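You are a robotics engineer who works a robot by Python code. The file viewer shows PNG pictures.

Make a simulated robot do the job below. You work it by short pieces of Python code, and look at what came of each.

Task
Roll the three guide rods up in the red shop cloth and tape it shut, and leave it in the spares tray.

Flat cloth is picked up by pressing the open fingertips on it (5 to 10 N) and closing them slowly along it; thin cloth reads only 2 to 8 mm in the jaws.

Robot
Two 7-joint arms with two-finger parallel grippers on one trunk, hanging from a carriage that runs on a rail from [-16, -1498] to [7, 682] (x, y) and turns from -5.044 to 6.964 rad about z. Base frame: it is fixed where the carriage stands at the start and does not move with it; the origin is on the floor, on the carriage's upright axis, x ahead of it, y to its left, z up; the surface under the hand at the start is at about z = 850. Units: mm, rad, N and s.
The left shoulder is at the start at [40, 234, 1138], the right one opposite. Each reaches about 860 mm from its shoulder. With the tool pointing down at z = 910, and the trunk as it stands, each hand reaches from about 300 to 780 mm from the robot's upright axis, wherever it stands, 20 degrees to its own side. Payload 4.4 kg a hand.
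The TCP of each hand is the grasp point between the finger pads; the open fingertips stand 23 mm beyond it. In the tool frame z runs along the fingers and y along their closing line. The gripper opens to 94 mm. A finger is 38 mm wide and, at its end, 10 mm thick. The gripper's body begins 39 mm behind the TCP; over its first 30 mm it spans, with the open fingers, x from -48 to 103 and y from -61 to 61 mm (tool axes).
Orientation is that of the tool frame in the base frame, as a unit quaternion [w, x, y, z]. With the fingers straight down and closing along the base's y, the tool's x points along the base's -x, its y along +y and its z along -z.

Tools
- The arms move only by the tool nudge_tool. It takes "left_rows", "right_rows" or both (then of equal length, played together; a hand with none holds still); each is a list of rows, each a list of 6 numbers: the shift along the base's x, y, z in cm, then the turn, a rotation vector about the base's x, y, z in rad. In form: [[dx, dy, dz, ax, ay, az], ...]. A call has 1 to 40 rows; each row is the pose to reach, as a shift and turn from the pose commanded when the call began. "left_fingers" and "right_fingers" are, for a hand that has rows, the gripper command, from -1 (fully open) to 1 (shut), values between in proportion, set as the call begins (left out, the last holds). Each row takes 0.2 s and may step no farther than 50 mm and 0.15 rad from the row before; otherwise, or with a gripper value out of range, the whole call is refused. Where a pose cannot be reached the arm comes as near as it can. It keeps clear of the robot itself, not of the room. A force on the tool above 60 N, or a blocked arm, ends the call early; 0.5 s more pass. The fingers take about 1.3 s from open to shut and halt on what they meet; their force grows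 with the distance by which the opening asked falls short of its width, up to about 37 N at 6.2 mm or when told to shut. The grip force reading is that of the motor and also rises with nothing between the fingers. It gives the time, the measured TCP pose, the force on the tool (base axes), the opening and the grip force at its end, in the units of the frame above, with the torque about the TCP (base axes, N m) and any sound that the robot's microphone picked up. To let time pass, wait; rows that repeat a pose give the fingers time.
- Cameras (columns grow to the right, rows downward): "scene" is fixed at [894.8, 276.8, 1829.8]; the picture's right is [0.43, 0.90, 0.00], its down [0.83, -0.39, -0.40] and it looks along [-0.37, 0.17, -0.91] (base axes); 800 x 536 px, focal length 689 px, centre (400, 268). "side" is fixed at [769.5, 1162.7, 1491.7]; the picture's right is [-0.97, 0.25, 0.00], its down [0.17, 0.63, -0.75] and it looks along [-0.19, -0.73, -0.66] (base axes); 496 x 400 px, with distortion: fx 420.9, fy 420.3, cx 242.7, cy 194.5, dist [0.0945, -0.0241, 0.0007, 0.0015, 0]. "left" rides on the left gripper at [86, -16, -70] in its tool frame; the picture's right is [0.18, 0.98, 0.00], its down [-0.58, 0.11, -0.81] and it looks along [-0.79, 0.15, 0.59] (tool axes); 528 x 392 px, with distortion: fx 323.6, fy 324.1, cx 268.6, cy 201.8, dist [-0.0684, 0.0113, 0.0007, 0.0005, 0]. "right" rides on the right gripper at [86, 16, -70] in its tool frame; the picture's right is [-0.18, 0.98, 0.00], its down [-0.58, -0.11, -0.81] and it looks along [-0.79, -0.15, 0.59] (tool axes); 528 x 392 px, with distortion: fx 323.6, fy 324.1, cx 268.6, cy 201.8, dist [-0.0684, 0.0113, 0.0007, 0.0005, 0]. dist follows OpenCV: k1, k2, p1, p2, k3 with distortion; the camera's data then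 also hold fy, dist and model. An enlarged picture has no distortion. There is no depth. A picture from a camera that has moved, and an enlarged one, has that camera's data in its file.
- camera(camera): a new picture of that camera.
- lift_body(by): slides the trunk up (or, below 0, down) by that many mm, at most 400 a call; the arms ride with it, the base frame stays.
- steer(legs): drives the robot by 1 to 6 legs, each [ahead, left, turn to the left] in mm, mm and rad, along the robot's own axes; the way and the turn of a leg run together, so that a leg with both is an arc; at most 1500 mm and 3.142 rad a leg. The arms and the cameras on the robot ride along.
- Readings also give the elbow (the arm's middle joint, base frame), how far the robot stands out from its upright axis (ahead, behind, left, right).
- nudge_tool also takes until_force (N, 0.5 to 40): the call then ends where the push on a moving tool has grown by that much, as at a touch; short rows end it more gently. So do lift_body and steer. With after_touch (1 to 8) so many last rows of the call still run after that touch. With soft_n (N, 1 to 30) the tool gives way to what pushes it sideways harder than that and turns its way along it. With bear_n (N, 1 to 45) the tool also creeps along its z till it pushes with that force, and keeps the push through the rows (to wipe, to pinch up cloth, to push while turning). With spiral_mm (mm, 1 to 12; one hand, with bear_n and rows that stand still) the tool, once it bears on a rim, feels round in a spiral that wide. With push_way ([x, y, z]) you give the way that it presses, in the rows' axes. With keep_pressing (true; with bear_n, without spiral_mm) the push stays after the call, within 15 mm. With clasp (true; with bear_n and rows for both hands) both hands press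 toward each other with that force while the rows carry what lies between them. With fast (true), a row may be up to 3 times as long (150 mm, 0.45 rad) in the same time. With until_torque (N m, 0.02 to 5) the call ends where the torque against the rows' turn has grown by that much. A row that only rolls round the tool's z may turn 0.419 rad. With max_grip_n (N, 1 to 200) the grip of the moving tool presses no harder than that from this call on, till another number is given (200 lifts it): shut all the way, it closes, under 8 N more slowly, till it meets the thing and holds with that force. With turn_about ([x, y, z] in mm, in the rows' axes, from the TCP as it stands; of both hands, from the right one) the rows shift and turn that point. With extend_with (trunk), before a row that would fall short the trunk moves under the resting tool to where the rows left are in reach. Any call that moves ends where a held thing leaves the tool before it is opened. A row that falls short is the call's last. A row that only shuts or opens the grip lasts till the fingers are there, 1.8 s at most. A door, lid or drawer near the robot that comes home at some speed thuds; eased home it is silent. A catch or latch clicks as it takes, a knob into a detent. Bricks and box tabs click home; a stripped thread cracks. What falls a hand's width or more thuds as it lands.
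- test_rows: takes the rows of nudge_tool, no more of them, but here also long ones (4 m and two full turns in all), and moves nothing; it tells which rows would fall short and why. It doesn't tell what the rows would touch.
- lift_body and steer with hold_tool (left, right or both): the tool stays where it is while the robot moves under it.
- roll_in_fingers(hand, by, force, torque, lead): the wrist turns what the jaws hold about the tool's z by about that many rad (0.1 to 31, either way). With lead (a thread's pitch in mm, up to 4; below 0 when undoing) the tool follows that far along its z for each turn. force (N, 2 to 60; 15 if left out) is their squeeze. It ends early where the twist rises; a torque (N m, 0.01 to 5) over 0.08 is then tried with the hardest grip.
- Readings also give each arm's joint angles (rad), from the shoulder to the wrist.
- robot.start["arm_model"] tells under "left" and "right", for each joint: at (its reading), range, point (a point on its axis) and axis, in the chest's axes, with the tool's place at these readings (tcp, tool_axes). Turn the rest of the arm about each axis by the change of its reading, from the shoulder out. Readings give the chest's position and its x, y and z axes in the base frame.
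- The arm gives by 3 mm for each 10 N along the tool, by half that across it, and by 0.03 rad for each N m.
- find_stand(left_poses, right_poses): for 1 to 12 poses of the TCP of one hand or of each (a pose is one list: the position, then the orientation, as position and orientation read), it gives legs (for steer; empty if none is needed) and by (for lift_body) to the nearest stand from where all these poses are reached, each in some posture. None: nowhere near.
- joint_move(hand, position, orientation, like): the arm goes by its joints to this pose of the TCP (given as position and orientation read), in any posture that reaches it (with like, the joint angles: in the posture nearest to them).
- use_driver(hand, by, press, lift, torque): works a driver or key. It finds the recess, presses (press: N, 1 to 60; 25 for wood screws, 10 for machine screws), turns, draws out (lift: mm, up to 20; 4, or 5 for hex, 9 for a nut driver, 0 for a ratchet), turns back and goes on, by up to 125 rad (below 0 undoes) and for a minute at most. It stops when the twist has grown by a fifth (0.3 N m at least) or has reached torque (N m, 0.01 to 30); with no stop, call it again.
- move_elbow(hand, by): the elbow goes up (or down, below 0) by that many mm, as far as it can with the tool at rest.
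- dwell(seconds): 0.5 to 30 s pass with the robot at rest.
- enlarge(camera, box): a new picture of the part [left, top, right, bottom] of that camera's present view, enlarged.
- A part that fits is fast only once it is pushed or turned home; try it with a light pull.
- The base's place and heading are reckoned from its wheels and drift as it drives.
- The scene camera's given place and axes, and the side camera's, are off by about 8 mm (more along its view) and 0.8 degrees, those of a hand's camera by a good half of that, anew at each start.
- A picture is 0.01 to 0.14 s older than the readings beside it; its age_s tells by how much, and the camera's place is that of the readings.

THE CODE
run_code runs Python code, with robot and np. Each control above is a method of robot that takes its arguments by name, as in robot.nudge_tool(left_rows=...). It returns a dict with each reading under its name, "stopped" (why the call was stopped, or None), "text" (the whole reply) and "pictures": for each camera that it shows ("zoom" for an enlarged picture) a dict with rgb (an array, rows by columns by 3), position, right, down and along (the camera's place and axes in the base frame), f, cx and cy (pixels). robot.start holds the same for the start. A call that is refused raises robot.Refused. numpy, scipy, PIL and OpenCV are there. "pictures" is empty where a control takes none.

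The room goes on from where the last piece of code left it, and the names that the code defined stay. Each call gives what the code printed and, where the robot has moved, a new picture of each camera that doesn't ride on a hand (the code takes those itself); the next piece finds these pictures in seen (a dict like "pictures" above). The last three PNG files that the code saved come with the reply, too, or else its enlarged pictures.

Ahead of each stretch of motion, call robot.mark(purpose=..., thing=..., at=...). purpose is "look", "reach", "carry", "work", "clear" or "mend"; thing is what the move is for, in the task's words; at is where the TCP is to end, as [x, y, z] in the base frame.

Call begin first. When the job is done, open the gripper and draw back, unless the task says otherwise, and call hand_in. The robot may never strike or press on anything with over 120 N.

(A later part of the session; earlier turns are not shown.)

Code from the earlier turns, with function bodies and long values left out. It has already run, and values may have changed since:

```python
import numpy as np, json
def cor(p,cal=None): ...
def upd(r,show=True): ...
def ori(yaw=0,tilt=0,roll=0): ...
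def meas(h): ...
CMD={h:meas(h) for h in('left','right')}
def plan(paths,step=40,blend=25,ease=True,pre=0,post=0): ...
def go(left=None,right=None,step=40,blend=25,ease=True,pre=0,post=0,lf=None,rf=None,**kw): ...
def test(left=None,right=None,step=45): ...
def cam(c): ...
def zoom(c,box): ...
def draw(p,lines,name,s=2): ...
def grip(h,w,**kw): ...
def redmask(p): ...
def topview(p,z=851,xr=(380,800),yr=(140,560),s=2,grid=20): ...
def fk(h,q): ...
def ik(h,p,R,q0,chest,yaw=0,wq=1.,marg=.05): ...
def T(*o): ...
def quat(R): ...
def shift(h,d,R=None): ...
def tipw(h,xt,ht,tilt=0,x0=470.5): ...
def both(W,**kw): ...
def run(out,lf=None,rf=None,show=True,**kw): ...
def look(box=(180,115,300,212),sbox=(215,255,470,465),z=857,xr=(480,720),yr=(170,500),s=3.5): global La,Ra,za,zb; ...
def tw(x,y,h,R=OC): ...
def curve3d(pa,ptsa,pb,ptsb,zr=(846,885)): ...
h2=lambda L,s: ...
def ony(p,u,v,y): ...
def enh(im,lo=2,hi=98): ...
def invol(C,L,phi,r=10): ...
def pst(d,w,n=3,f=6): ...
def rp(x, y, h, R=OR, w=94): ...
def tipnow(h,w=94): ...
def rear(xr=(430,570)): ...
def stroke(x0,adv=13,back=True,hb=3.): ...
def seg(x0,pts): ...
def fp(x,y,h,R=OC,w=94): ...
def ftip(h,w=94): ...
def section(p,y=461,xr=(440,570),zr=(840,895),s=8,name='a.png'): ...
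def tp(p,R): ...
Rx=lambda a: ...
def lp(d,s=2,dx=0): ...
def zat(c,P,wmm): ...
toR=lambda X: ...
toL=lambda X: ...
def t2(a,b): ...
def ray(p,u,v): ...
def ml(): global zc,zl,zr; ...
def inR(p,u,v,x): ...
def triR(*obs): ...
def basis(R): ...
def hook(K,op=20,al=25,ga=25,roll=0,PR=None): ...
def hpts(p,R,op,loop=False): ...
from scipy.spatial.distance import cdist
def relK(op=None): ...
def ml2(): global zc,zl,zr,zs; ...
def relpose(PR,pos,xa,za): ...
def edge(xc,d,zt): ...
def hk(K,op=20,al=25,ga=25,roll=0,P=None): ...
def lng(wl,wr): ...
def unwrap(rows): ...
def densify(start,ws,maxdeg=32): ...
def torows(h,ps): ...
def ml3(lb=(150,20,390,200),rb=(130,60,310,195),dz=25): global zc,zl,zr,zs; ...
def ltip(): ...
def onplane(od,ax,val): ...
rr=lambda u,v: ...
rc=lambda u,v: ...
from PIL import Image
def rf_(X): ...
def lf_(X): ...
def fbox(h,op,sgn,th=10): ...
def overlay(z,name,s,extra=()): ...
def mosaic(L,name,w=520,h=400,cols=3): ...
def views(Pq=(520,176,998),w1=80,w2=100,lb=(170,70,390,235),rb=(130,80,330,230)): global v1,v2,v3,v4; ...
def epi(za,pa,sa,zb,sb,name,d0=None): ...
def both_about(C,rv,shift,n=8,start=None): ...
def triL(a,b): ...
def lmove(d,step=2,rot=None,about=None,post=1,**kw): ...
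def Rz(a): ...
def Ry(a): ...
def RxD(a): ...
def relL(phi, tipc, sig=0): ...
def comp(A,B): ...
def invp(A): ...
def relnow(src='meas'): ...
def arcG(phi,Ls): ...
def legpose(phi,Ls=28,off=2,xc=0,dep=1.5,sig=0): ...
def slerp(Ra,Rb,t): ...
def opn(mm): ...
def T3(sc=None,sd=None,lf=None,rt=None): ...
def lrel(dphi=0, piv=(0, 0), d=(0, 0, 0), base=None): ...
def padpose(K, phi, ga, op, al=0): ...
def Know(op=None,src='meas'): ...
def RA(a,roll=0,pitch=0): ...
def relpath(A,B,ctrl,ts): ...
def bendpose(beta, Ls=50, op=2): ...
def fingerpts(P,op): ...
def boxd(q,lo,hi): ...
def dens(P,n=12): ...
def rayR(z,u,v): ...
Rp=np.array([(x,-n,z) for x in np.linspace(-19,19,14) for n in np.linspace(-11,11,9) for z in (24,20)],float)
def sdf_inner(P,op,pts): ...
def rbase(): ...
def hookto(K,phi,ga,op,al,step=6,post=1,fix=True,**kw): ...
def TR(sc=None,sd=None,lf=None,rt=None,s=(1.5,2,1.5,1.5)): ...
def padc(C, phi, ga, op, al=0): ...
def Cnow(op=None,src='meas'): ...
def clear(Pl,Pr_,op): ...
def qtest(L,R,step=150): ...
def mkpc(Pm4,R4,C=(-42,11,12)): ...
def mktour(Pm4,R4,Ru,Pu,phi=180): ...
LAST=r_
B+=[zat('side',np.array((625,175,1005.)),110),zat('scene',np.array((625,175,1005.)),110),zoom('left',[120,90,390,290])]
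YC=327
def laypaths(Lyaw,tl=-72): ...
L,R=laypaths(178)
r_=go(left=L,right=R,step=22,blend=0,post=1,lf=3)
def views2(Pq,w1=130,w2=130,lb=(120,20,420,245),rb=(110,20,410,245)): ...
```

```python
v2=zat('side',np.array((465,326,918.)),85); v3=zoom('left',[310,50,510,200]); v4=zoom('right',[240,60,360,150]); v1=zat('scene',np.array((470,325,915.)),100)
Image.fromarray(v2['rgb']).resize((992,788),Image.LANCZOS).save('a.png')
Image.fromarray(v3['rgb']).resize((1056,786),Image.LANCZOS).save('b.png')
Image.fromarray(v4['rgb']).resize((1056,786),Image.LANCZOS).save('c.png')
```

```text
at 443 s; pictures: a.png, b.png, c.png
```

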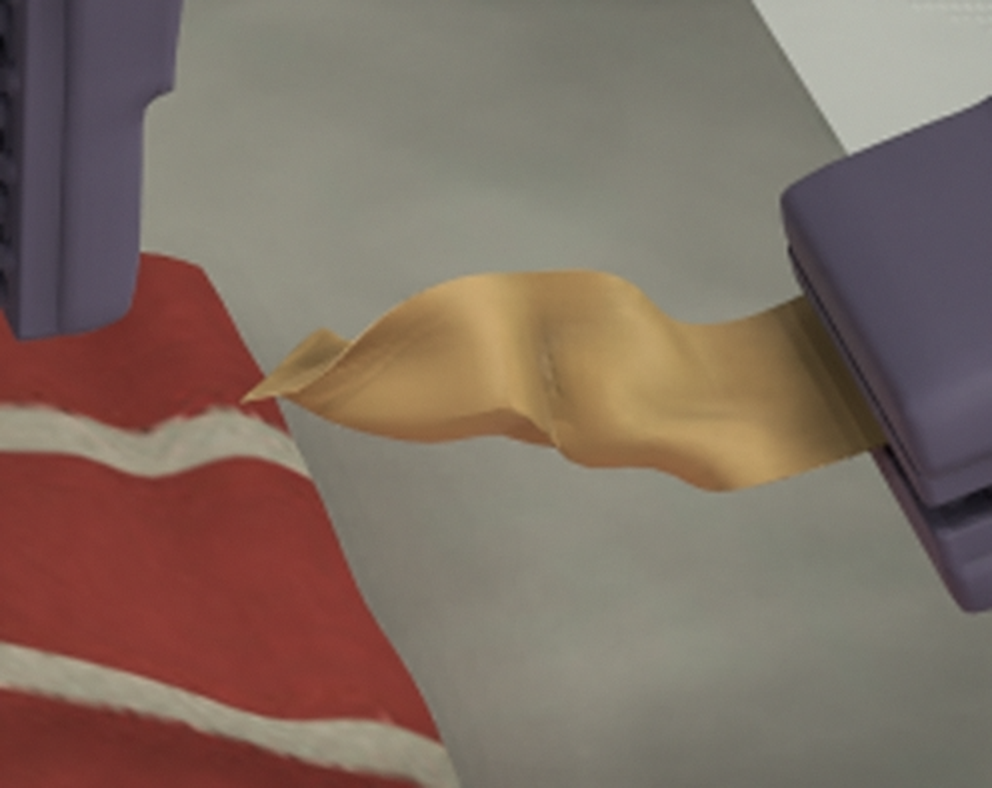

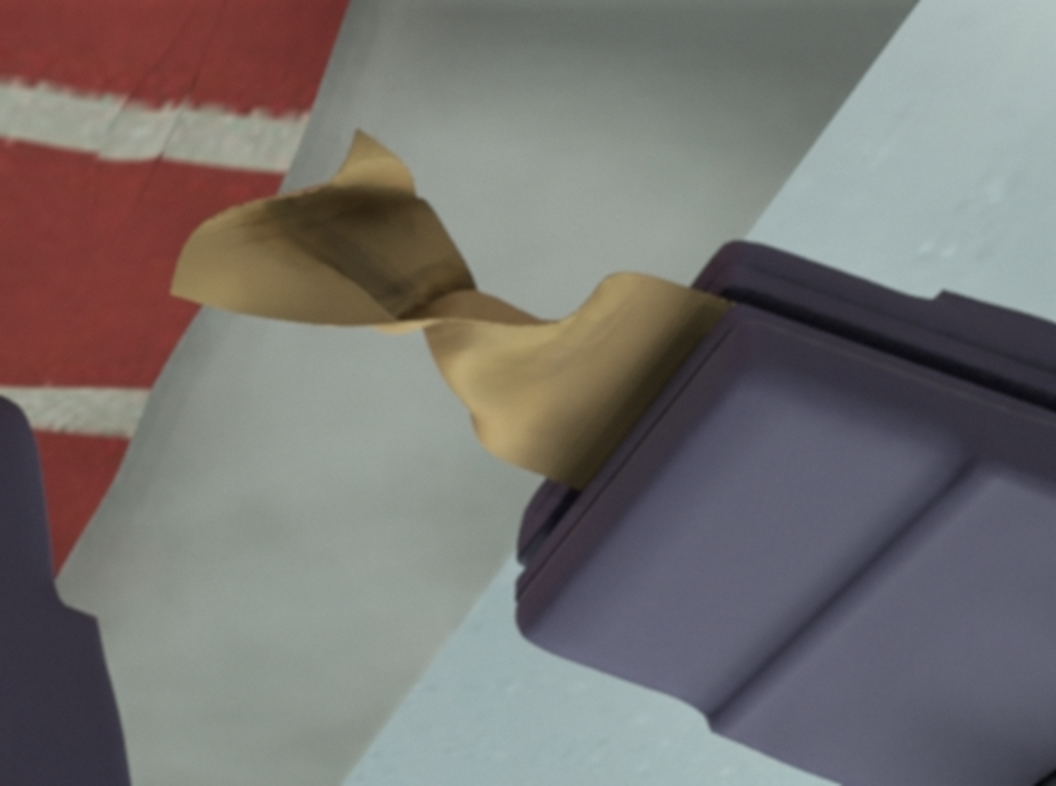

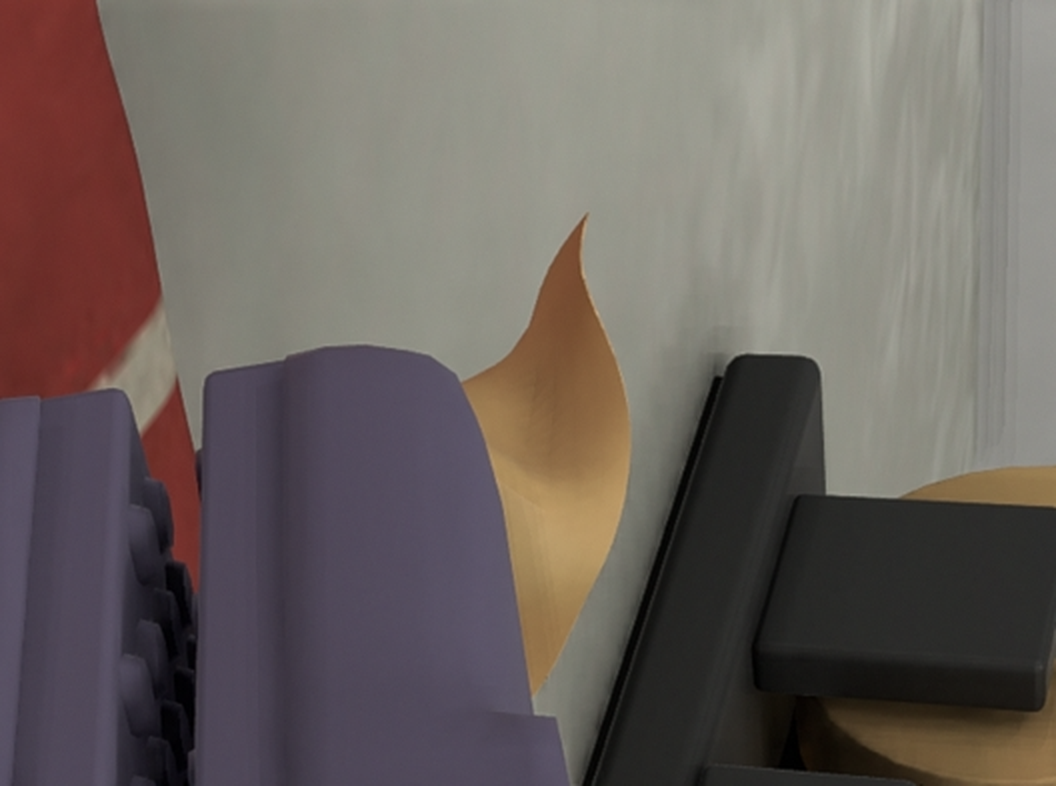

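```python
def tri_curve(za,Pa,zb,Pb,sa=2,sb=2):
    ca,cb=cor(za),cor(zb); Bd=dens(Pb,20); rb=[ray(cb,u/sb,v/sb) for u,v in Bd]; out=[]
    for u,v in Pa:
        o,d=ray(ca,u/sa,v/sa); best=None
        for (o2,d2) in rb:
            nn=np.cross(d,d2); e=abs((o2-o)@nn)/np.linalg.norm(nn)
            if best is None or e<best[0]:
                s_=np.cross(o2-o,d2)@nn/(nn@nn); best=(e,o+d*s_)
        out.append((np.round(best[1],1).tolist(),round(best[0],1)))
    return out
Ls_=[(805,297),(715,325),(670,318),(600,272),(480,273),(410,296),(355,342),(300,390),(242,403)]
Ll_=[(580,487),(520,467),(480,440),(470,405),(425,328),(380,326),(280,320),(172,292)]
Us_=[(885,445),(790,472),(725,490),(655,467),(585,465),(555,440),(510,410),(420,442),(340,425),(280,400),(322,328)]
Ul_=[(735,298),(670,280),(620,272),(555,320),(510,302),(472,288),(420,198),(400,160),(360,130)]
print('L',tri_curve(v2,Ls_,v3,Ll_)); print('U',tri_curve(v2,Us_,v3,Ul_))
print(T((v2,121,201.5),(v3,86,146),(v4,293.5,106.5)),T((v2,161,164),(v3,180,65)))
pr_,Rr_=meas('right'); print(pr_+Rr_.apply([-5,0,23]))
```

```text
L [([441.2, 330.1, 928.1], np.float64(3.7)), ([448.8, 329.3, 926.1], np.float64(0.0)), ([452.4, 328.1, 926.5], np.float64(0.0)), ([457.5, 324.3, 929.6], np.float64(0.1)), ([465.6, 317.0, 926.3], np.float64(0.0)), ([471.6, 316.6, 924.8], np.float64(0.2)), ([477.0, 318.8, 922.4], np.float64(0.2)), ([482.2, 320.3, 919.4], np.float64(0.1)), ([487.3, 320.0, 918.8], np.float64(0.1))]
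U [([429.2, 321.0, 905.6], np.float64(0.0)), ([437.8, 321.1, 904.3], np.float64(0.1)), ([445.3, 325.4, 906.5], np.float64(0.1)), ([450.9, 323.2, 908.3], np.float64(0.1)), ([456.4, 320.9, 908.0], np.float64(0.0)), ([458.5, 318.7, 909.5], np.float64(0.2)), ([461.7, 315.8, 911.3], np.float64(0.1)), ([468.0, 311.2, 906.1], np.float64(0.0)), ([474.4, 308.5, 907.2], np.float64(2.3)), ([479.3, 306.5, 909.3], np.float64(5.8)), ([475.3, 305.0, 915.0], np.float64(0.0))]
(array([487. , 319.9, 918.4]), [0.3, 0.3, 0.4]) (array([475.4, 304.9, 914.9]), [0.1, 0.1])
[435.72089913 325.79717703 916.35157102]
at 443 s; pictures: none, as the robot has not moved
```

```python
for nm,a,b in [('U0',(885,445),(580,487)),('U1',(725,490),(482,442)),('U2',(585,465),(452,380)),('U3',(510,410),(425,328)),('U4',(420,442),(300,322)),('U5',(242,403),(172,292)),
               ('L0',(805,297),(735,298)),('L1',(705,325),(620,272)),('L2',(600,272),(555,320)),('L3',(480,273),(472,288)),('L4',(355,342),(420,198)),('L5',(322,328),(360,130))]:
    print(nm,T((v2,a[0]/2,a[1]/2),(v3,b[0]/2,b[1]/2)))
# flap edge at the tape's place
zs_=zat('side',np.array((480,325,865.)),150); zl_=zoom('left',[200,0,460,195])
Image.fromarray(zs_['rgb']).resize((992,788),Image.LANCZOS).save('a.png'); Image.fromarray(zl_['rgb']).resize((1056,786),Image.LANCZOS).save('b.png')
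```

```text
U0 (array([436.5, 337.9, 917. ]), [0.6, 0.6])
U1 (array([448.8, 335.7, 914. ]), [0.6, 0.6])
U2 (array([457.4, 328.2, 914.2]), [2.1, 2.1])
U3 (array([462.8, 321.8, 916. ]), [1.2, 1.2])
U4 (array([472.7, 324.1, 915. ]), [0.1, 0.1])
U5 (array([487.2, 320. , 918.8]), [0.0, 0.0])
L0 (array([435.2, 314.3, 917.1]), [0.4, 0.4])
L1 (array([445. , 314.5, 915.4]), [1.2, 1.2])
L2 (array([454.3, 315. , 923.1]), [0.3, 0.3])
L3 (array([463.9, 312.6, 923.4]), [0.1, 0.1])
L4 (array([471.3, 308.5, 916.6]), [2.5, 2.5])
L5 (array([475.4, 304.9, 914.9]), [0.1, 0.1])
at 443 s; pictures: a.png, b.png
```

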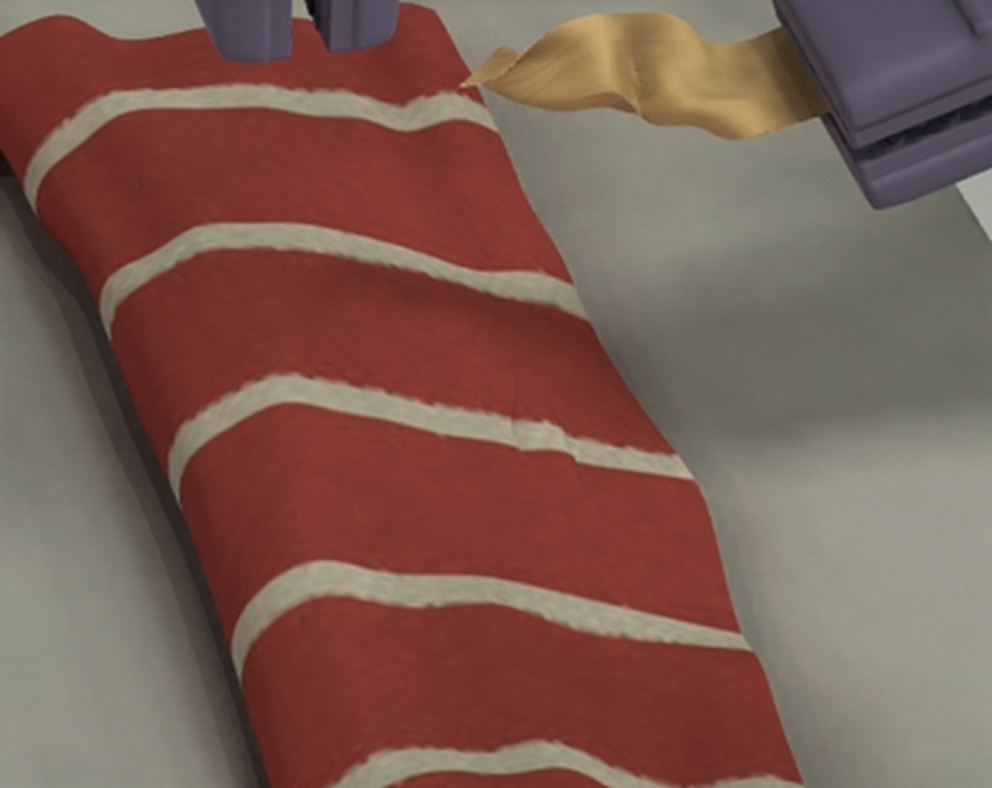

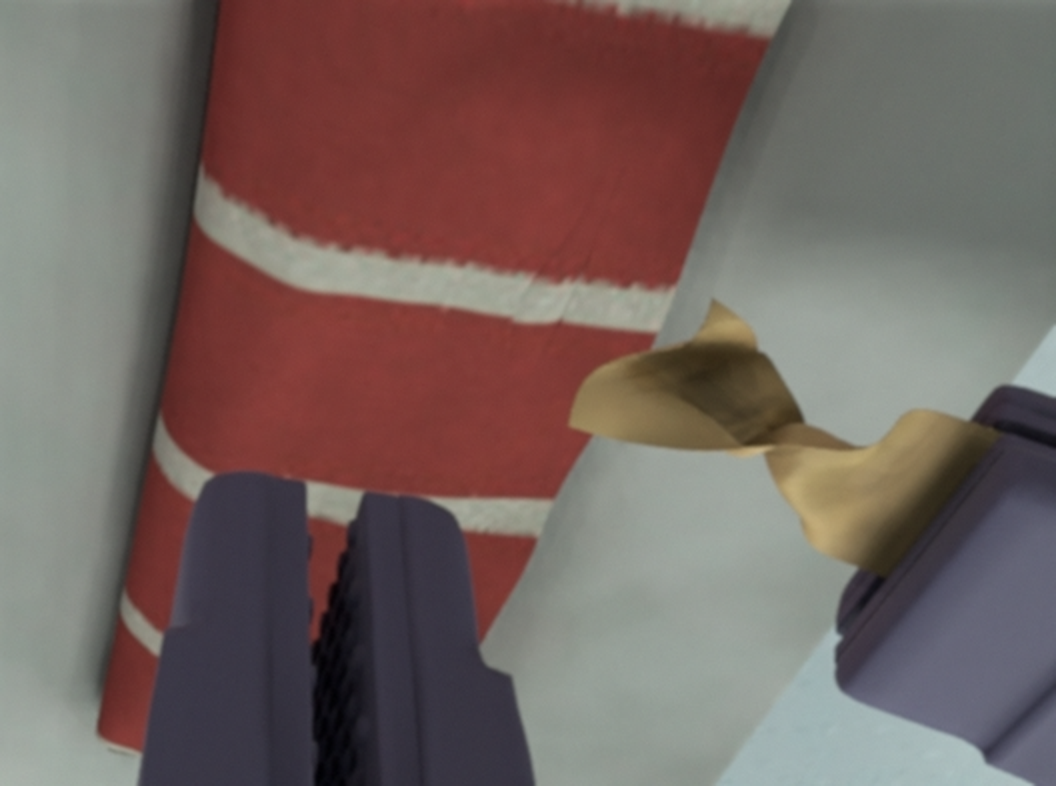

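```python
El=[(360,130),(348,155),(335,178),(270,197),(225,212),(200,228),(180,260),(172,292)]
Es=[(322,328),(300,350),(275,372),(242,403)]
Er=[(587,213),(550,265),(530,325),(505,358),(465,380)]
print('end L-S',tri_curve(v3,El,v2,Es))
print('end L-R',tri_curve(v3,El,v4,Er))
Ll2=[(735,298),(620,272),(590,295),(555,320),(490,320),(425,320),(380,326),(280,320),(172,292)]
print('Ledge',tri_curve(v2,Ls_,v3,Ll2))
Lr=[(587,213),(582,265),(605,330),(630,430),(615,540),(575,625),(535,695)]
print('Ledge R',tri_curve(v4,Lr,v2,Ls_))
Ul2=[(580,487),(520,467),(480,440),(470,405),(425,328),(440,297),(473,288),(450,235),(415,197),(405,165),(360,130)]
print('Uedge',tri_curve(v2,Us_[:-1],v3,Ul2))
z7=zat('side',np.array((478,316,917.)),45); z8=zoom('left',[335,65,415,125])
Image.fromarray(z7['rgb']).resize((992,788),Image.LANCZOS).save('a.png'); Image.fromarray(z8['rgb']).resize((1056,786),Image.LANCZOS).save('b.png')
```

```text
end L-S [([475.4, 304.9, 914.8], np.float64(0.0)), ([476.0, 306.6, 915.9], np.float64(0.0)), ([476.6, 308.3, 916.9], np.float64(0.0)), ([481.0, 311.4, 916.0], np.float64(0.0)), ([484.1, 313.7, 915.4], np.float64(0.0)), ([485.8, 315.4, 915.6], np.float64(0.1)), ([487.0, 317.9, 917.1], np.float64(0.5)), ([487.2, 320.0, 918.8], np.float64(0.1))]
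end L-R [([473.7, 306.9, 911.1], np.float64(9.1)), ([474.0, 309.1, 911.6], np.float64(7.3)), ([474.3, 311.1, 912.0], np.float64(5.5)), ([479.3, 313.7, 912.0], np.float64(0.3)), ([483.8, 314.2, 914.6], np.float64(0.0)), ([485.7, 315.6, 915.3], np.float64(0.1)), ([486.9, 318.1, 916.8], np.float64(0.0)), ([487.0, 320.4, 918.3], np.float64(0.5))]
Ledge [([435.0, 314.3, 917.3], np.float64(0.7)), ([443.0, 314.3, 915.8], np.float64(0.1)), ([446.8, 313.5, 916.6], np.float64(0.1)), ([453.6, 313.9, 922.6], np.float64(0.0)), ([464.8, 315.0, 924.9], np.float64(0.0)), ([471.6, 316.6, 924.8], np.float64(0.2)), ([477.0, 318.8, 922.4], np.float64(0.2)), ([482.2, 320.3, 919.4], np.float64(0.1)), ([487.3, 320.0, 918.8], np.float64(0.1))]
Ledge R [([487.1, 319.7, 918.0], np.float64(0.4)), ([482.9, 319.4, 918.7], np.float64(0.0)), ([478.4, 318.7, 921.0], np.float64(0.1)), ([451.8, 335.0, 930.1], np.float64(0.0)), ([467.0, 314.1, 923.8], np.float64(0.0)), ([442.2, 332.5, 929.7], np.float64(0.0)), ([460.8, 308.3, 920.2], np.float64(0.0))]
Uedge [([436.0, 337.9, 917.4], np.float64(1.1)), ([444.1, 337.0, 915.5], np.float64(0.1)), ([449.0, 334.9, 913.2], np.float64(0.0)), ([453.5, 329.9, 913.0], np.float64(0.1)), ([457.1, 322.8, 909.3], np.float64(0.0)), ([458.4, 318.4, 909.3], np.float64(0.0)), ([461.5, 315.3, 910.9], np.float64(0.0)), ([468.0, 311.2, 906.1], np.float64(0.1)), ([474.4, 308.5, 907.2], np.float64(2.3)), ([479.3, 306.5, 909.3], np.float64(5.8))]
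at 443 s; pictures: a.png, b.png
```

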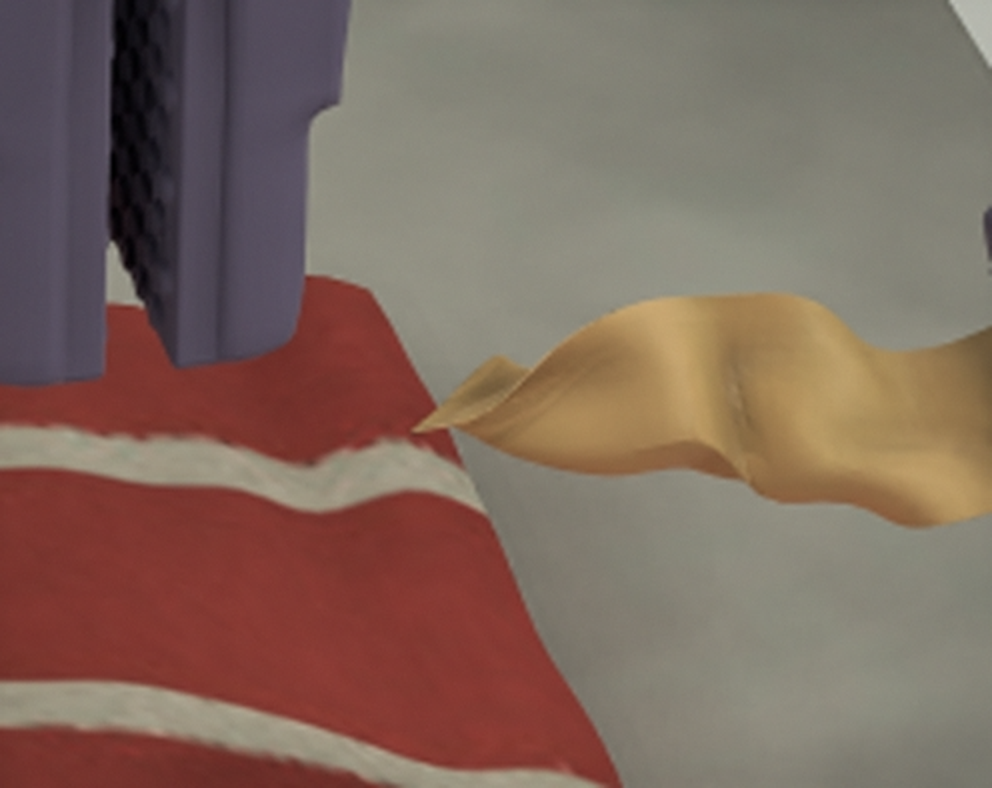

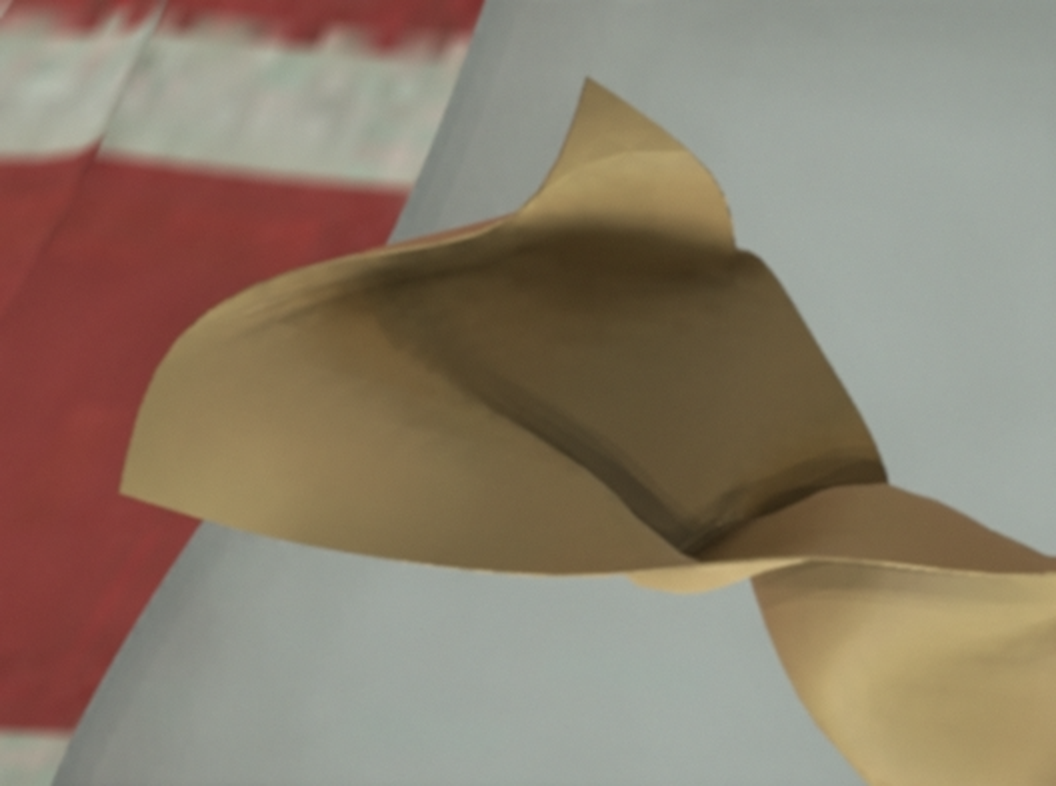

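```python
Ue=np.array([(436,337.9,917.4),(444.1,337,915.5),(449,334.9,913.2),(453.5,329.9,913),(457.1,322.8,909.3),(461.5,315.3,910.9),(466,311.5,905.5),(470,306,908),(475.4,304.9,914.8)])
Le=np.array([(435,314.3,917.3),(443,314.3,915.8),(446.8,313.5,916.6),(453.6,313.9,922.6),(459,314.5,924),(464.8,315,924.9),(471.6,316.6,924.8),(480,319.5,920.5),(487.3,320,918.8)])
Ur_=np.array([rf_(p) for p in Ue]); Lr_=np.array([rf_(p) for p in Le]); print(Ur_,Lr_,sep='\n')
Sp=np.vstack([dens(Ur_*(1-w)+Lr_*w,5) for w in np.linspace(0,1,13)])*[1,-1,1]
def sdf_both(P,op,pts):
    a=sdf_inner(P,op,pts); Pf=(P[0],P[1]*Rz(180)); return min(a.min(),sdf_inner(Pf,op,pts).min())
Rq=RA(-2,0,-5); Pq_=tp(np.array([450,328,985.]),Rq); print(np.round(Rq.as_matrix(),2))
for K,ga,op in [((-6,7,41),60,22),((-7,6,42),60,20),((10,7,55),60,22)]:
    P=padpose(K,180,ga,op); print(K,round(sdf_both(P,op,Sp),1),round(sdf_both(P,op,Rp),1))
Ls1=comp(Pq_,padpose((14,7,60),180,60,22)); Ls2=comp(Pq_,padpose((-6,7,41),180,60,22)); Ls3=comp(Pq_,padpose((-21,1.5,64),180,5,3)); Ls4=comp(Pq_,padpose((-21,1.5,125),180,5,3))
print(np.round(Ls2[1].as_matrix(),2))
ta=CMD['left'][0]+CMD['left'][1].apply([0,0,23.]); tr_=CMD['right'][0]+CMD['right'][1].apply([0,0,23.]); tb=Ls1[0]+Ls1[1].apply([0,0,23.])
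L=[];R=[]
for t in np.linspace(0,1,11)[1:]:
    c=(1-t)**3*ta+3*t*(1-t)**2*(ta+[25,0,70])+3*t*t*(1-t)*(tb+[45,0,40])+t**3*tb; u=t*t*(3-2*t)
    L.append(tp(c,slerp(CMD['left'][1],Ls1[1],u))); w=min(1,t/0.9); w=w*w*(3-2*w); R.append(tp(tr_*(1-w)+np.array([450,328,985.])*w,slerp(CMD['right'][1],Rq,w)))
print([(round(float(cdist(hpts(a[0],a[1],22),hpts(b[0],b[1],2)).min())),round(sdf_both(comp(invp(b),a),22,Sp)),round(hpts(b[0],b[1],2)[:,2].min())) for a,b in zip(L,R)])
print([round(float(cdist(hpts(a[0],a[1],22),hpts(Pq_[0],Pq_[1],2)).min())) for a in (Ls2,Ls3,Ls4)])
print(qtest(L+[Ls2,Ls3,Ls4],R+[Pq_]*3,60))
```

```text
[[  7.1  -1.   22.6]
 [  6.5  -1.6  30.9]
 [  4.5  -1.   36.3]
 [ -0.3  -2.2  40.8]
 [ -7.3   0.1  45.6]
 [-14.7  -2.8  49.5]
 [-18.3   0.9  55.6]
 [-23.7  -2.8  58.8]
 [-24.6 -10.9  61.9]]
[[-16.5  -0.8  22.4]
 [-16.3  -1.8  30.4]
 [-16.9  -3.8  33.8]
 [-16.3 -11.5  38.5]
 [-15.5 -14.5  43.2]
 [-14.8 -17.2  48.4]
 [-13.  -19.1  54.8]
 [ -9.8 -17.6  64.1]
 [ -9.1 -18.2  71.5]]
[[-0.09 -0.03  1.  ]
 [ 0.   -1.   -0.03]
 [ 1.   -0.    0.09]]
(-6, 7, 41) 7.6 2.2
(-7, 6, 42) 6.2 2.6
(10, 7, 55) 19.7 22.3
[[-0.57  0.03 -0.82]
 [ 0.02  1.    0.03]
 [ 0.82 -0.   -0.57]]
[(69, 48, 878), (77, 61, 876), (80, 70, 875), (78, 74, 878), (75, 73, 887), (73, 65, 900), (68, 53, 914), (58, 41, 925), (46, 31, 929), (30, 24, 929)]
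[8, 4, 43]
right hand would fall short: row 18 (row 18: joint 2, 6 at its end (1 is at the shoulder); short by 2.0 mm and 0.052 rad; another posture of the arm reaches the last pose
at 443 s; pictures: scene, side
```

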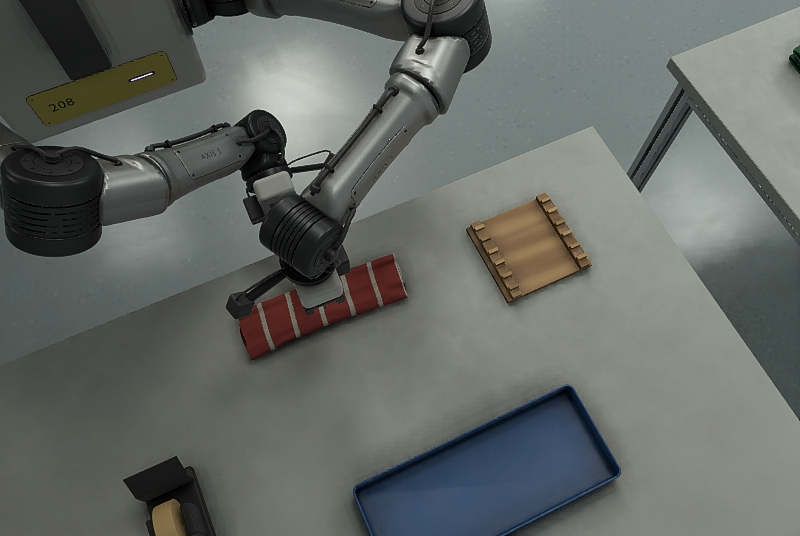

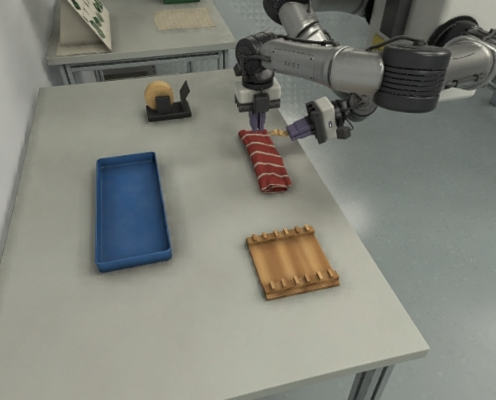

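```python
Tq=np.array([460,305,985.]); Rq=RA(18,0,-3); Pq_=tp(Tq,Rq)
Ls1=comp(Pq_,padpose((12,7,58),180,60,22)); Ls2=comp(Pq_,padpose((-6,7,41),180,60,22)); Ls3=comp(Pq_,padpose((-21,1.5,64),180,5,3)); Ls4=comp(Pq_,padpose((-21,1.5,125),180,5,3))
tb=Ls1[0]+Ls1[1].apply([0,0,23.]); L=[];R=[]
for t in np.linspace(0,1,11)[1:]:
    c=(1-t)**3*ta+3*t*(1-t)**2*(ta+[20,0,60])+3*t*t*(1-t)*(tb+[35,10,30])+t**3*tb; u=t*t*(3-2*t)
    L.append(tp(c,slerp(CMD['left'][1],Ls1[1],u))); w=min(1,t/0.9); w=w*w*(3-2*w); w2=min(1,w*1.3); R.append(tp(tr_*(1-w2)+Tq*w2,slerp(CMD['right'][1],Rq,w)))
print([(round(float(cdist(hpts(a[0],a[1],22),hpts(b[0],b[1],2)).min())),round(sdf_both(comp(invp(b),a),22,Sp)),round(hpts(b[0],b[1],2)[:,2].min())) for a,b in zip(L,R)])
msg=qtest(L+[Ls2,Ls3,Ls4],R+[Pq_]*3,60); print(msg)
if msg.startswith('every'):
    robot.mark(purpose='mend',thing='twisted tape strip',at=list(map(float,Ls1[0])))
    r_=go(left=L,right=R,step=24,blend=0,post=1,lf=22)
    print(Know())
    views(Tq+Rq.apply([0,0,25]),100,100,(150,60,410,255),(130,40,370,220))
```

```text
[(66, 44, 880), (69, 54, 881), (66, 59, 885), (59, 60, 893), (52, 55, 905), (48, 44, 921), (50, 37, 928), (48, 32, 931), (40, 28, 932), (27, 23, 932)]
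every row is in reach
t 448.6 stopped: None
   left [502.1, 315.6, 1027.1] cmd [ 502.4  314.6 1027.3] F [0.3, 0.1, -0.2] T [0.03, -0.01, 0.01] open 21.9 g 0.0
   right [436.6, 299.7, 983.3] cmd [438.2 297.9 983.8] F [-0.1, 0.1, 0.0] T [-0.03, 0.0, -0.03] open 1.7 g 8.2
[12.3  6.4 58.9]
at 449 s; pictures: scene, side, a.png, b.png, c.png
```

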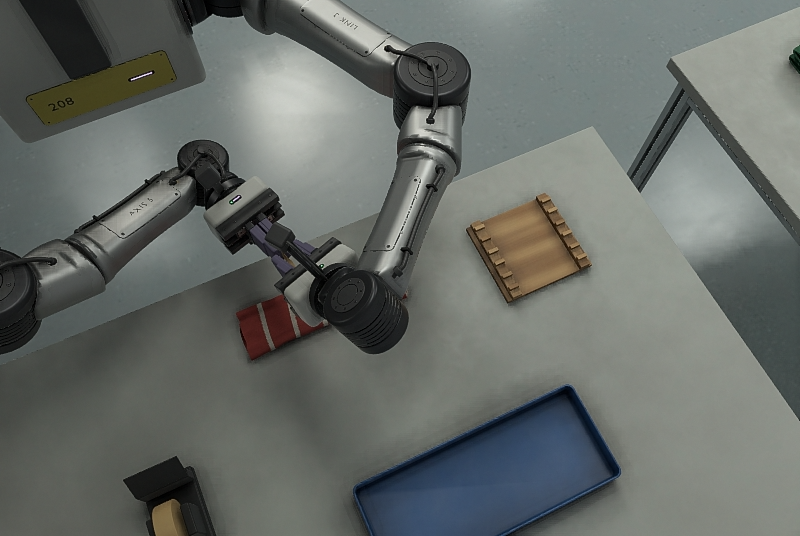

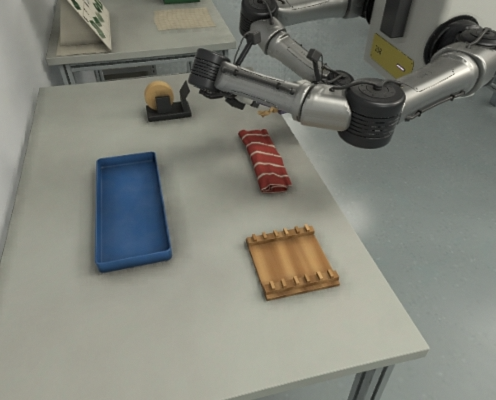

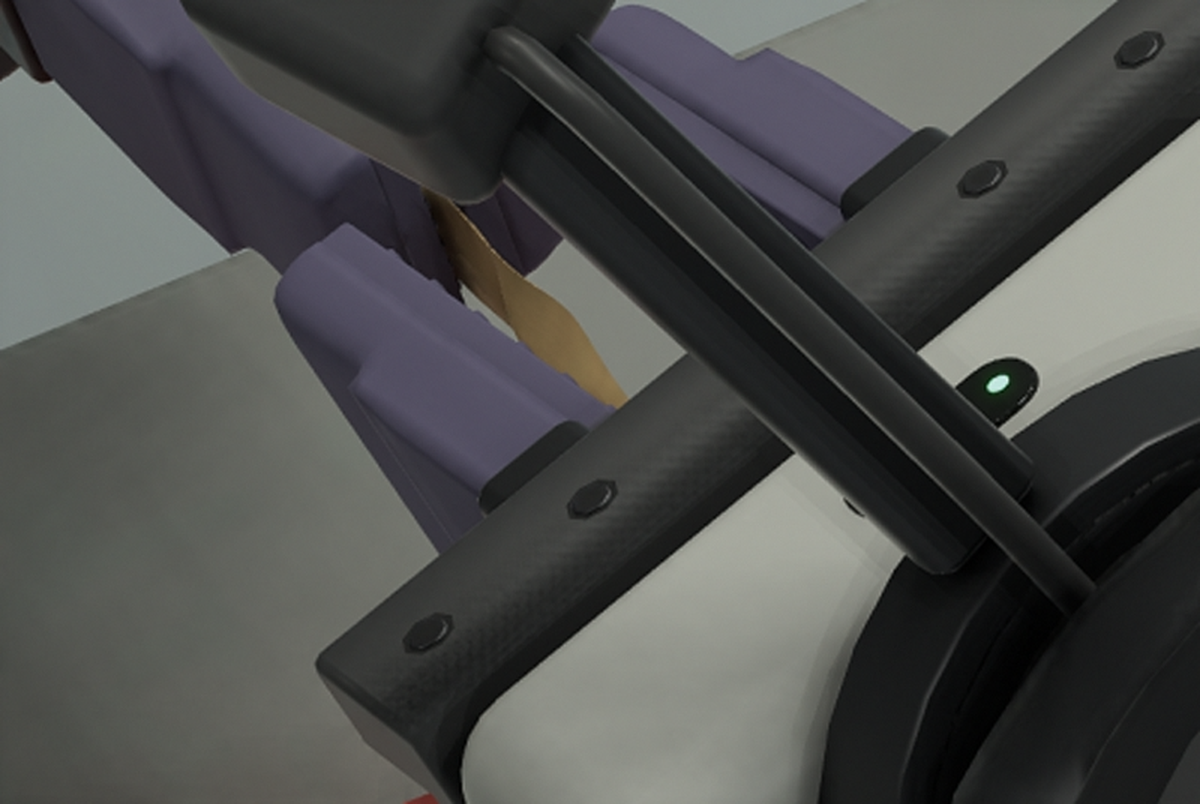

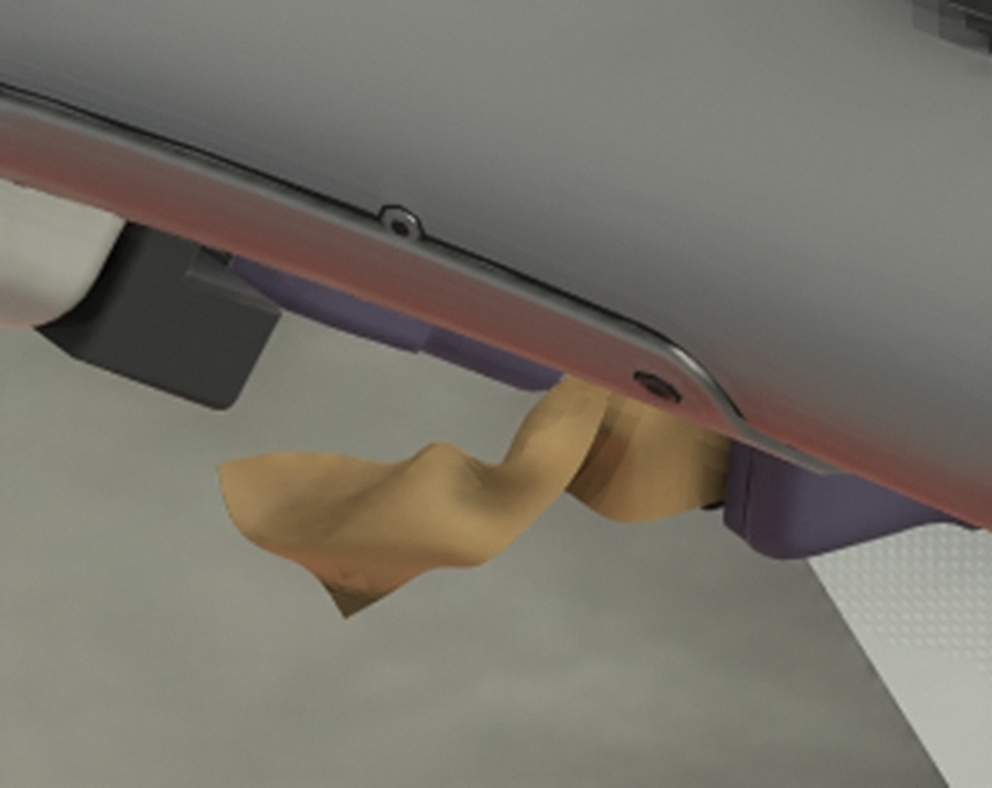

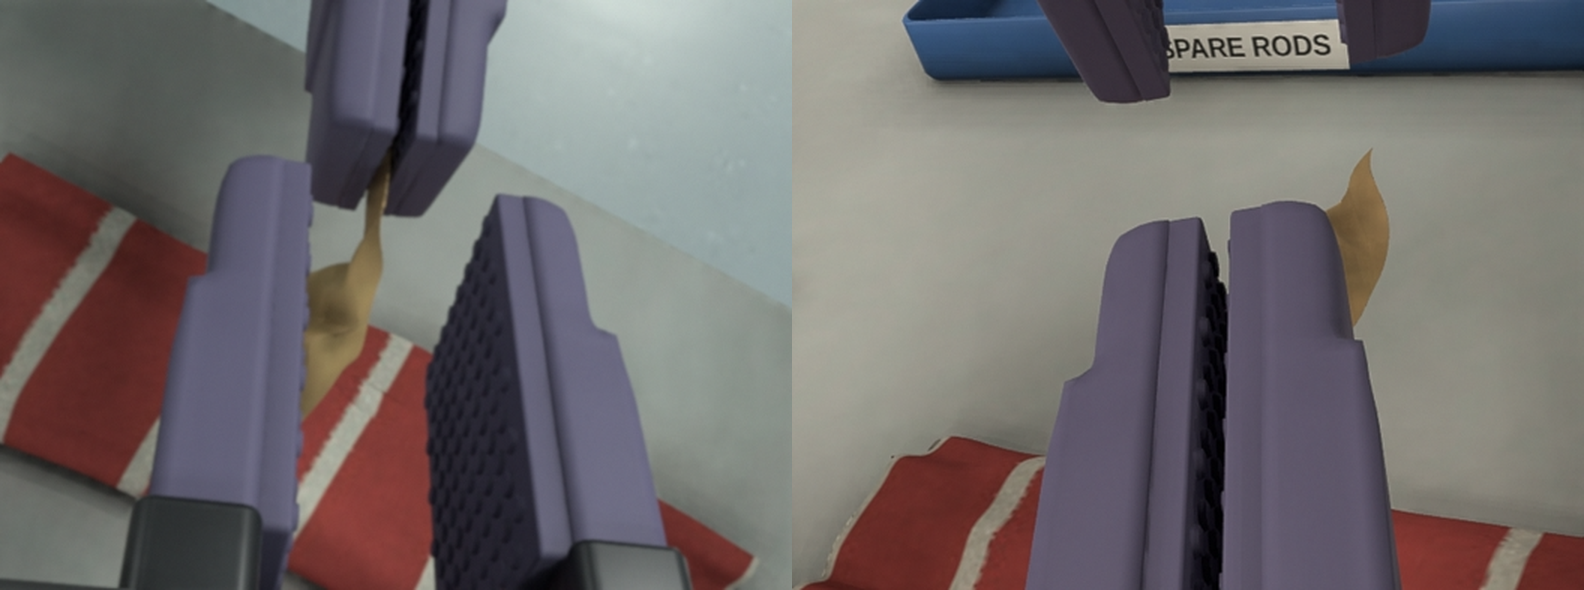

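```python
def hookto(K,phi,ga,op,al=0,step=6,post=1,thing='twisted tape strip',**kw):
    P=comp(rbase(),padpose(K,phi,ga,op,al))
    robot.mark(purpose='mend',thing=thing,at=list(map(float,P[0])))
    r=go(left=[P],step=step,post=post,**kw); print('K',Know(),LAST.get('left_mean force'),LAST.get('right_mean force')); return r
r_=hookto((-8,8,43),180,60,22,step=7,post=0)
r_=hookto((-8,3.5,43),180,60,11,step=2,post=3,lf=11)
views(Tq+Rq.apply([0,0,25]),100,100,(150,60,410,255),(130,40,370,220))
```

```text
t 450.5 stopped: None
   left [488.0, 312.7, 1005.1] cmd [ 487.3  313.  1006. ] F [0.9, -0.9, 0.0] T [-0.02, 0.01, -0.02] open 21.9 g 0.2
K [-8.8  8.  43.5] None None
t 451.9 stopped: None
   left [486.2, 313.8, 1004.8] cmd [ 487.   313.9 1006. ] F [-0.1, -0.4, 0.0] T [0.03, 0.02, 0.0] open 10.9 g 0.1
K [-9.3  4.3 42.1] [0.3, -0.44, -0.18] [-0.16, 0.43, 0.28]
at 452 s; pictures: scene, side, a.png, b.png, c.png
```

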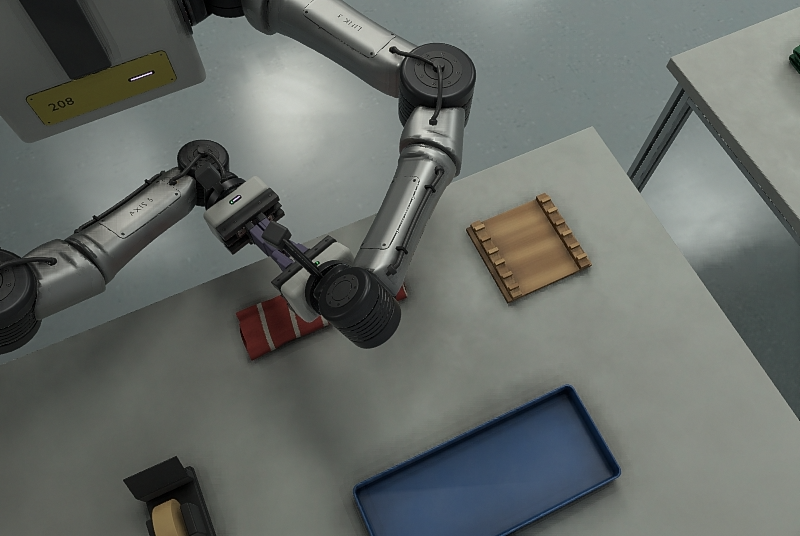

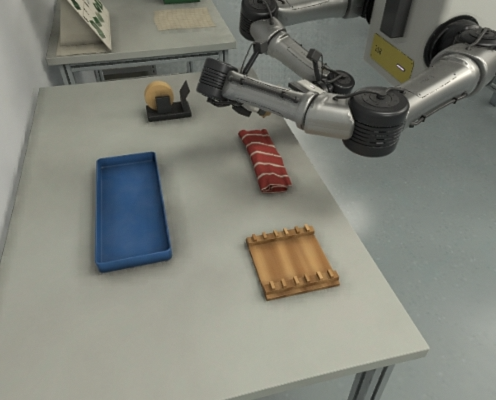

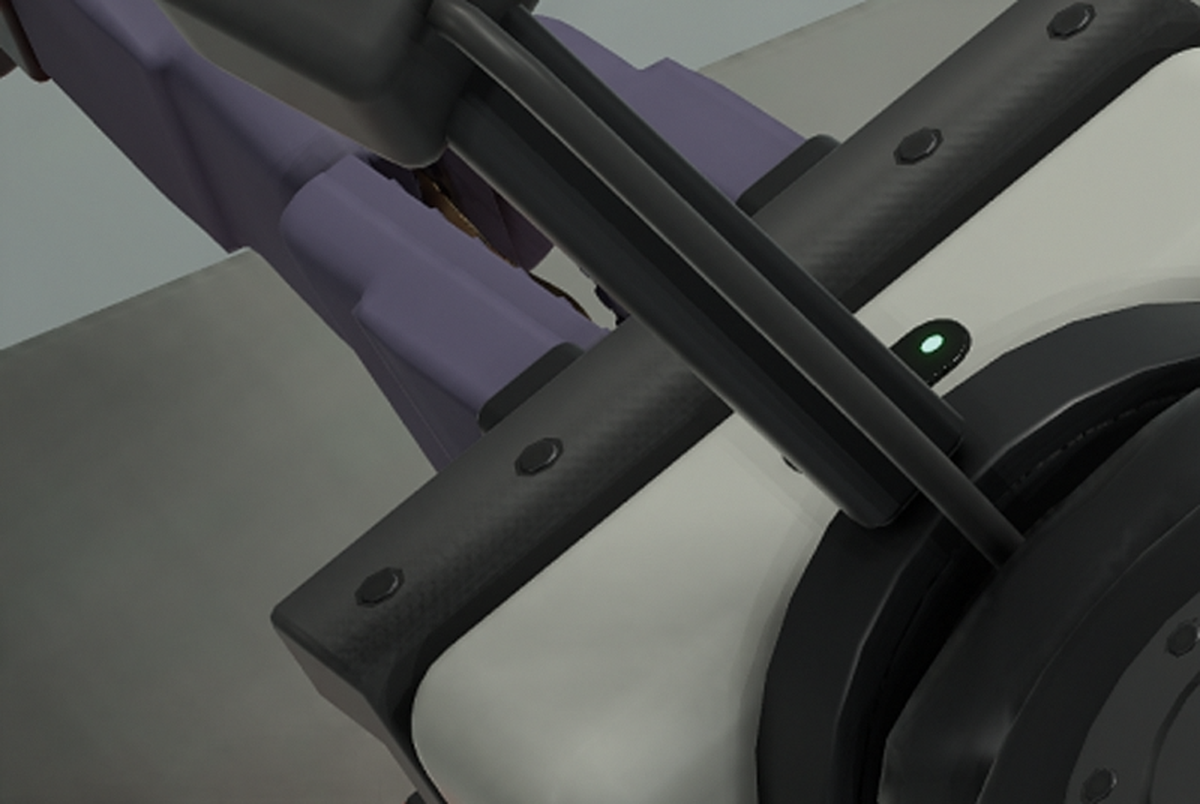

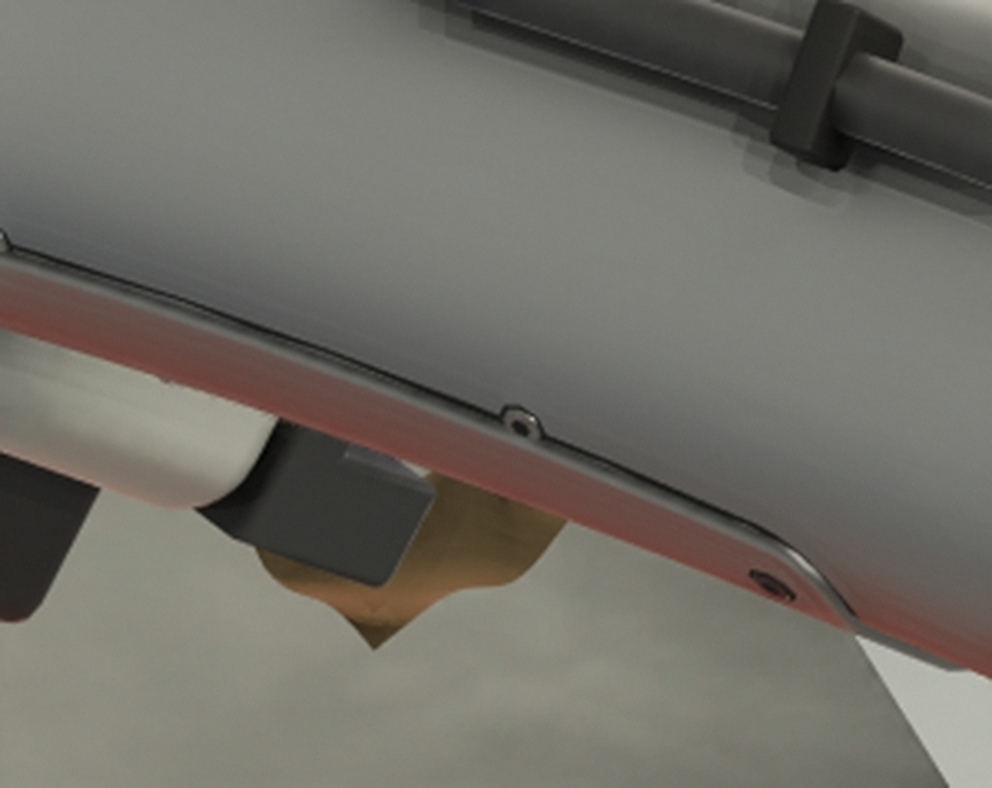

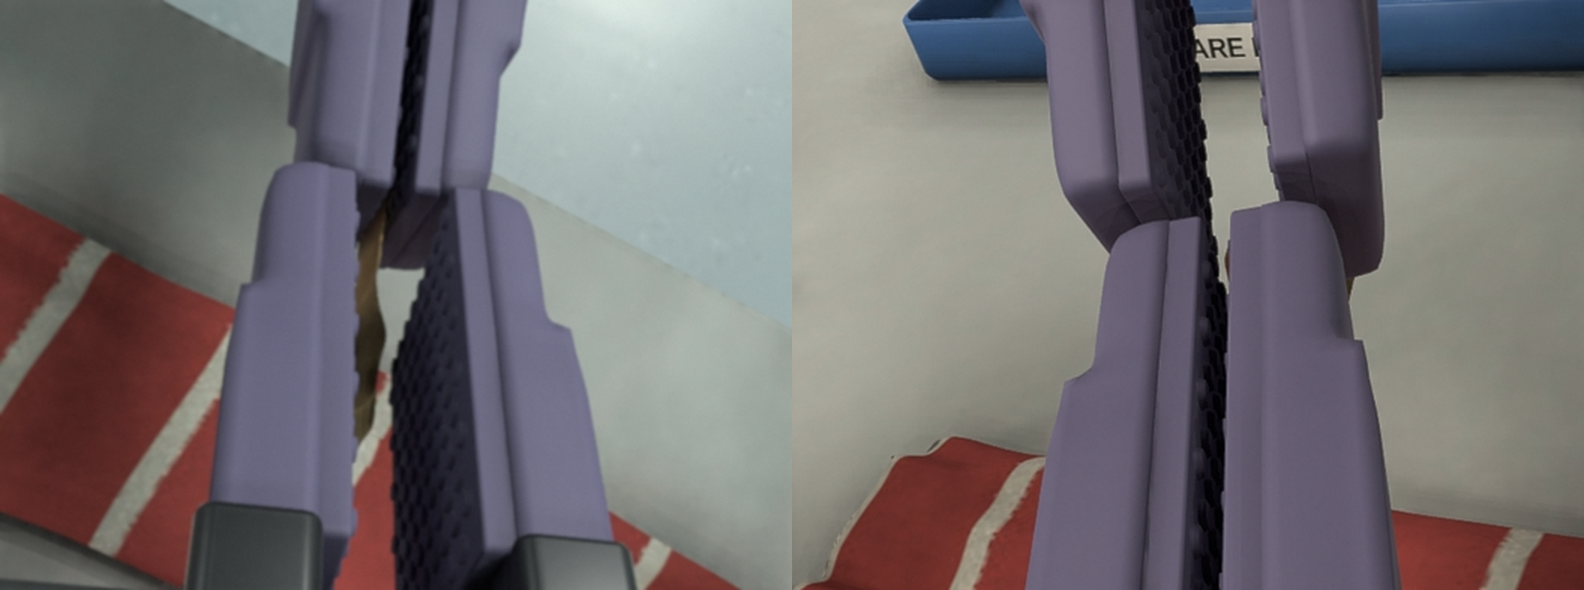

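```python
import time
print(Know())
print(meas('left'),meas('right'))
import inspect
P=np.array([480,314,985.])
views(P,140,140)
```

```text
[-9.3  4.3 42.1]
(array([ 486.2,  313.8, 1004.8]), Rotation.from_matrix(array([[-0.51536498, -0.31021005, -0.7988546 ],
                            [-0.17226508,  0.95065673, -0.25802429],
                            [ 0.83947822,  0.00463807, -0.54337354]]))) (array([436.6, 299.6, 983.4]), Rotation.from_matrix(array([[-5.18305422e-02,  2.96481257e-01,  9.53631197e-01],
                            [-1.64371950e-02, -9.55038614e-01,  2.96025445e-01],
                            [ 9.98520612e-01, -3.31862609e-04,  5.43734894e-02]])))
at 452 s; pictures: a.png, b.png, c.png
```

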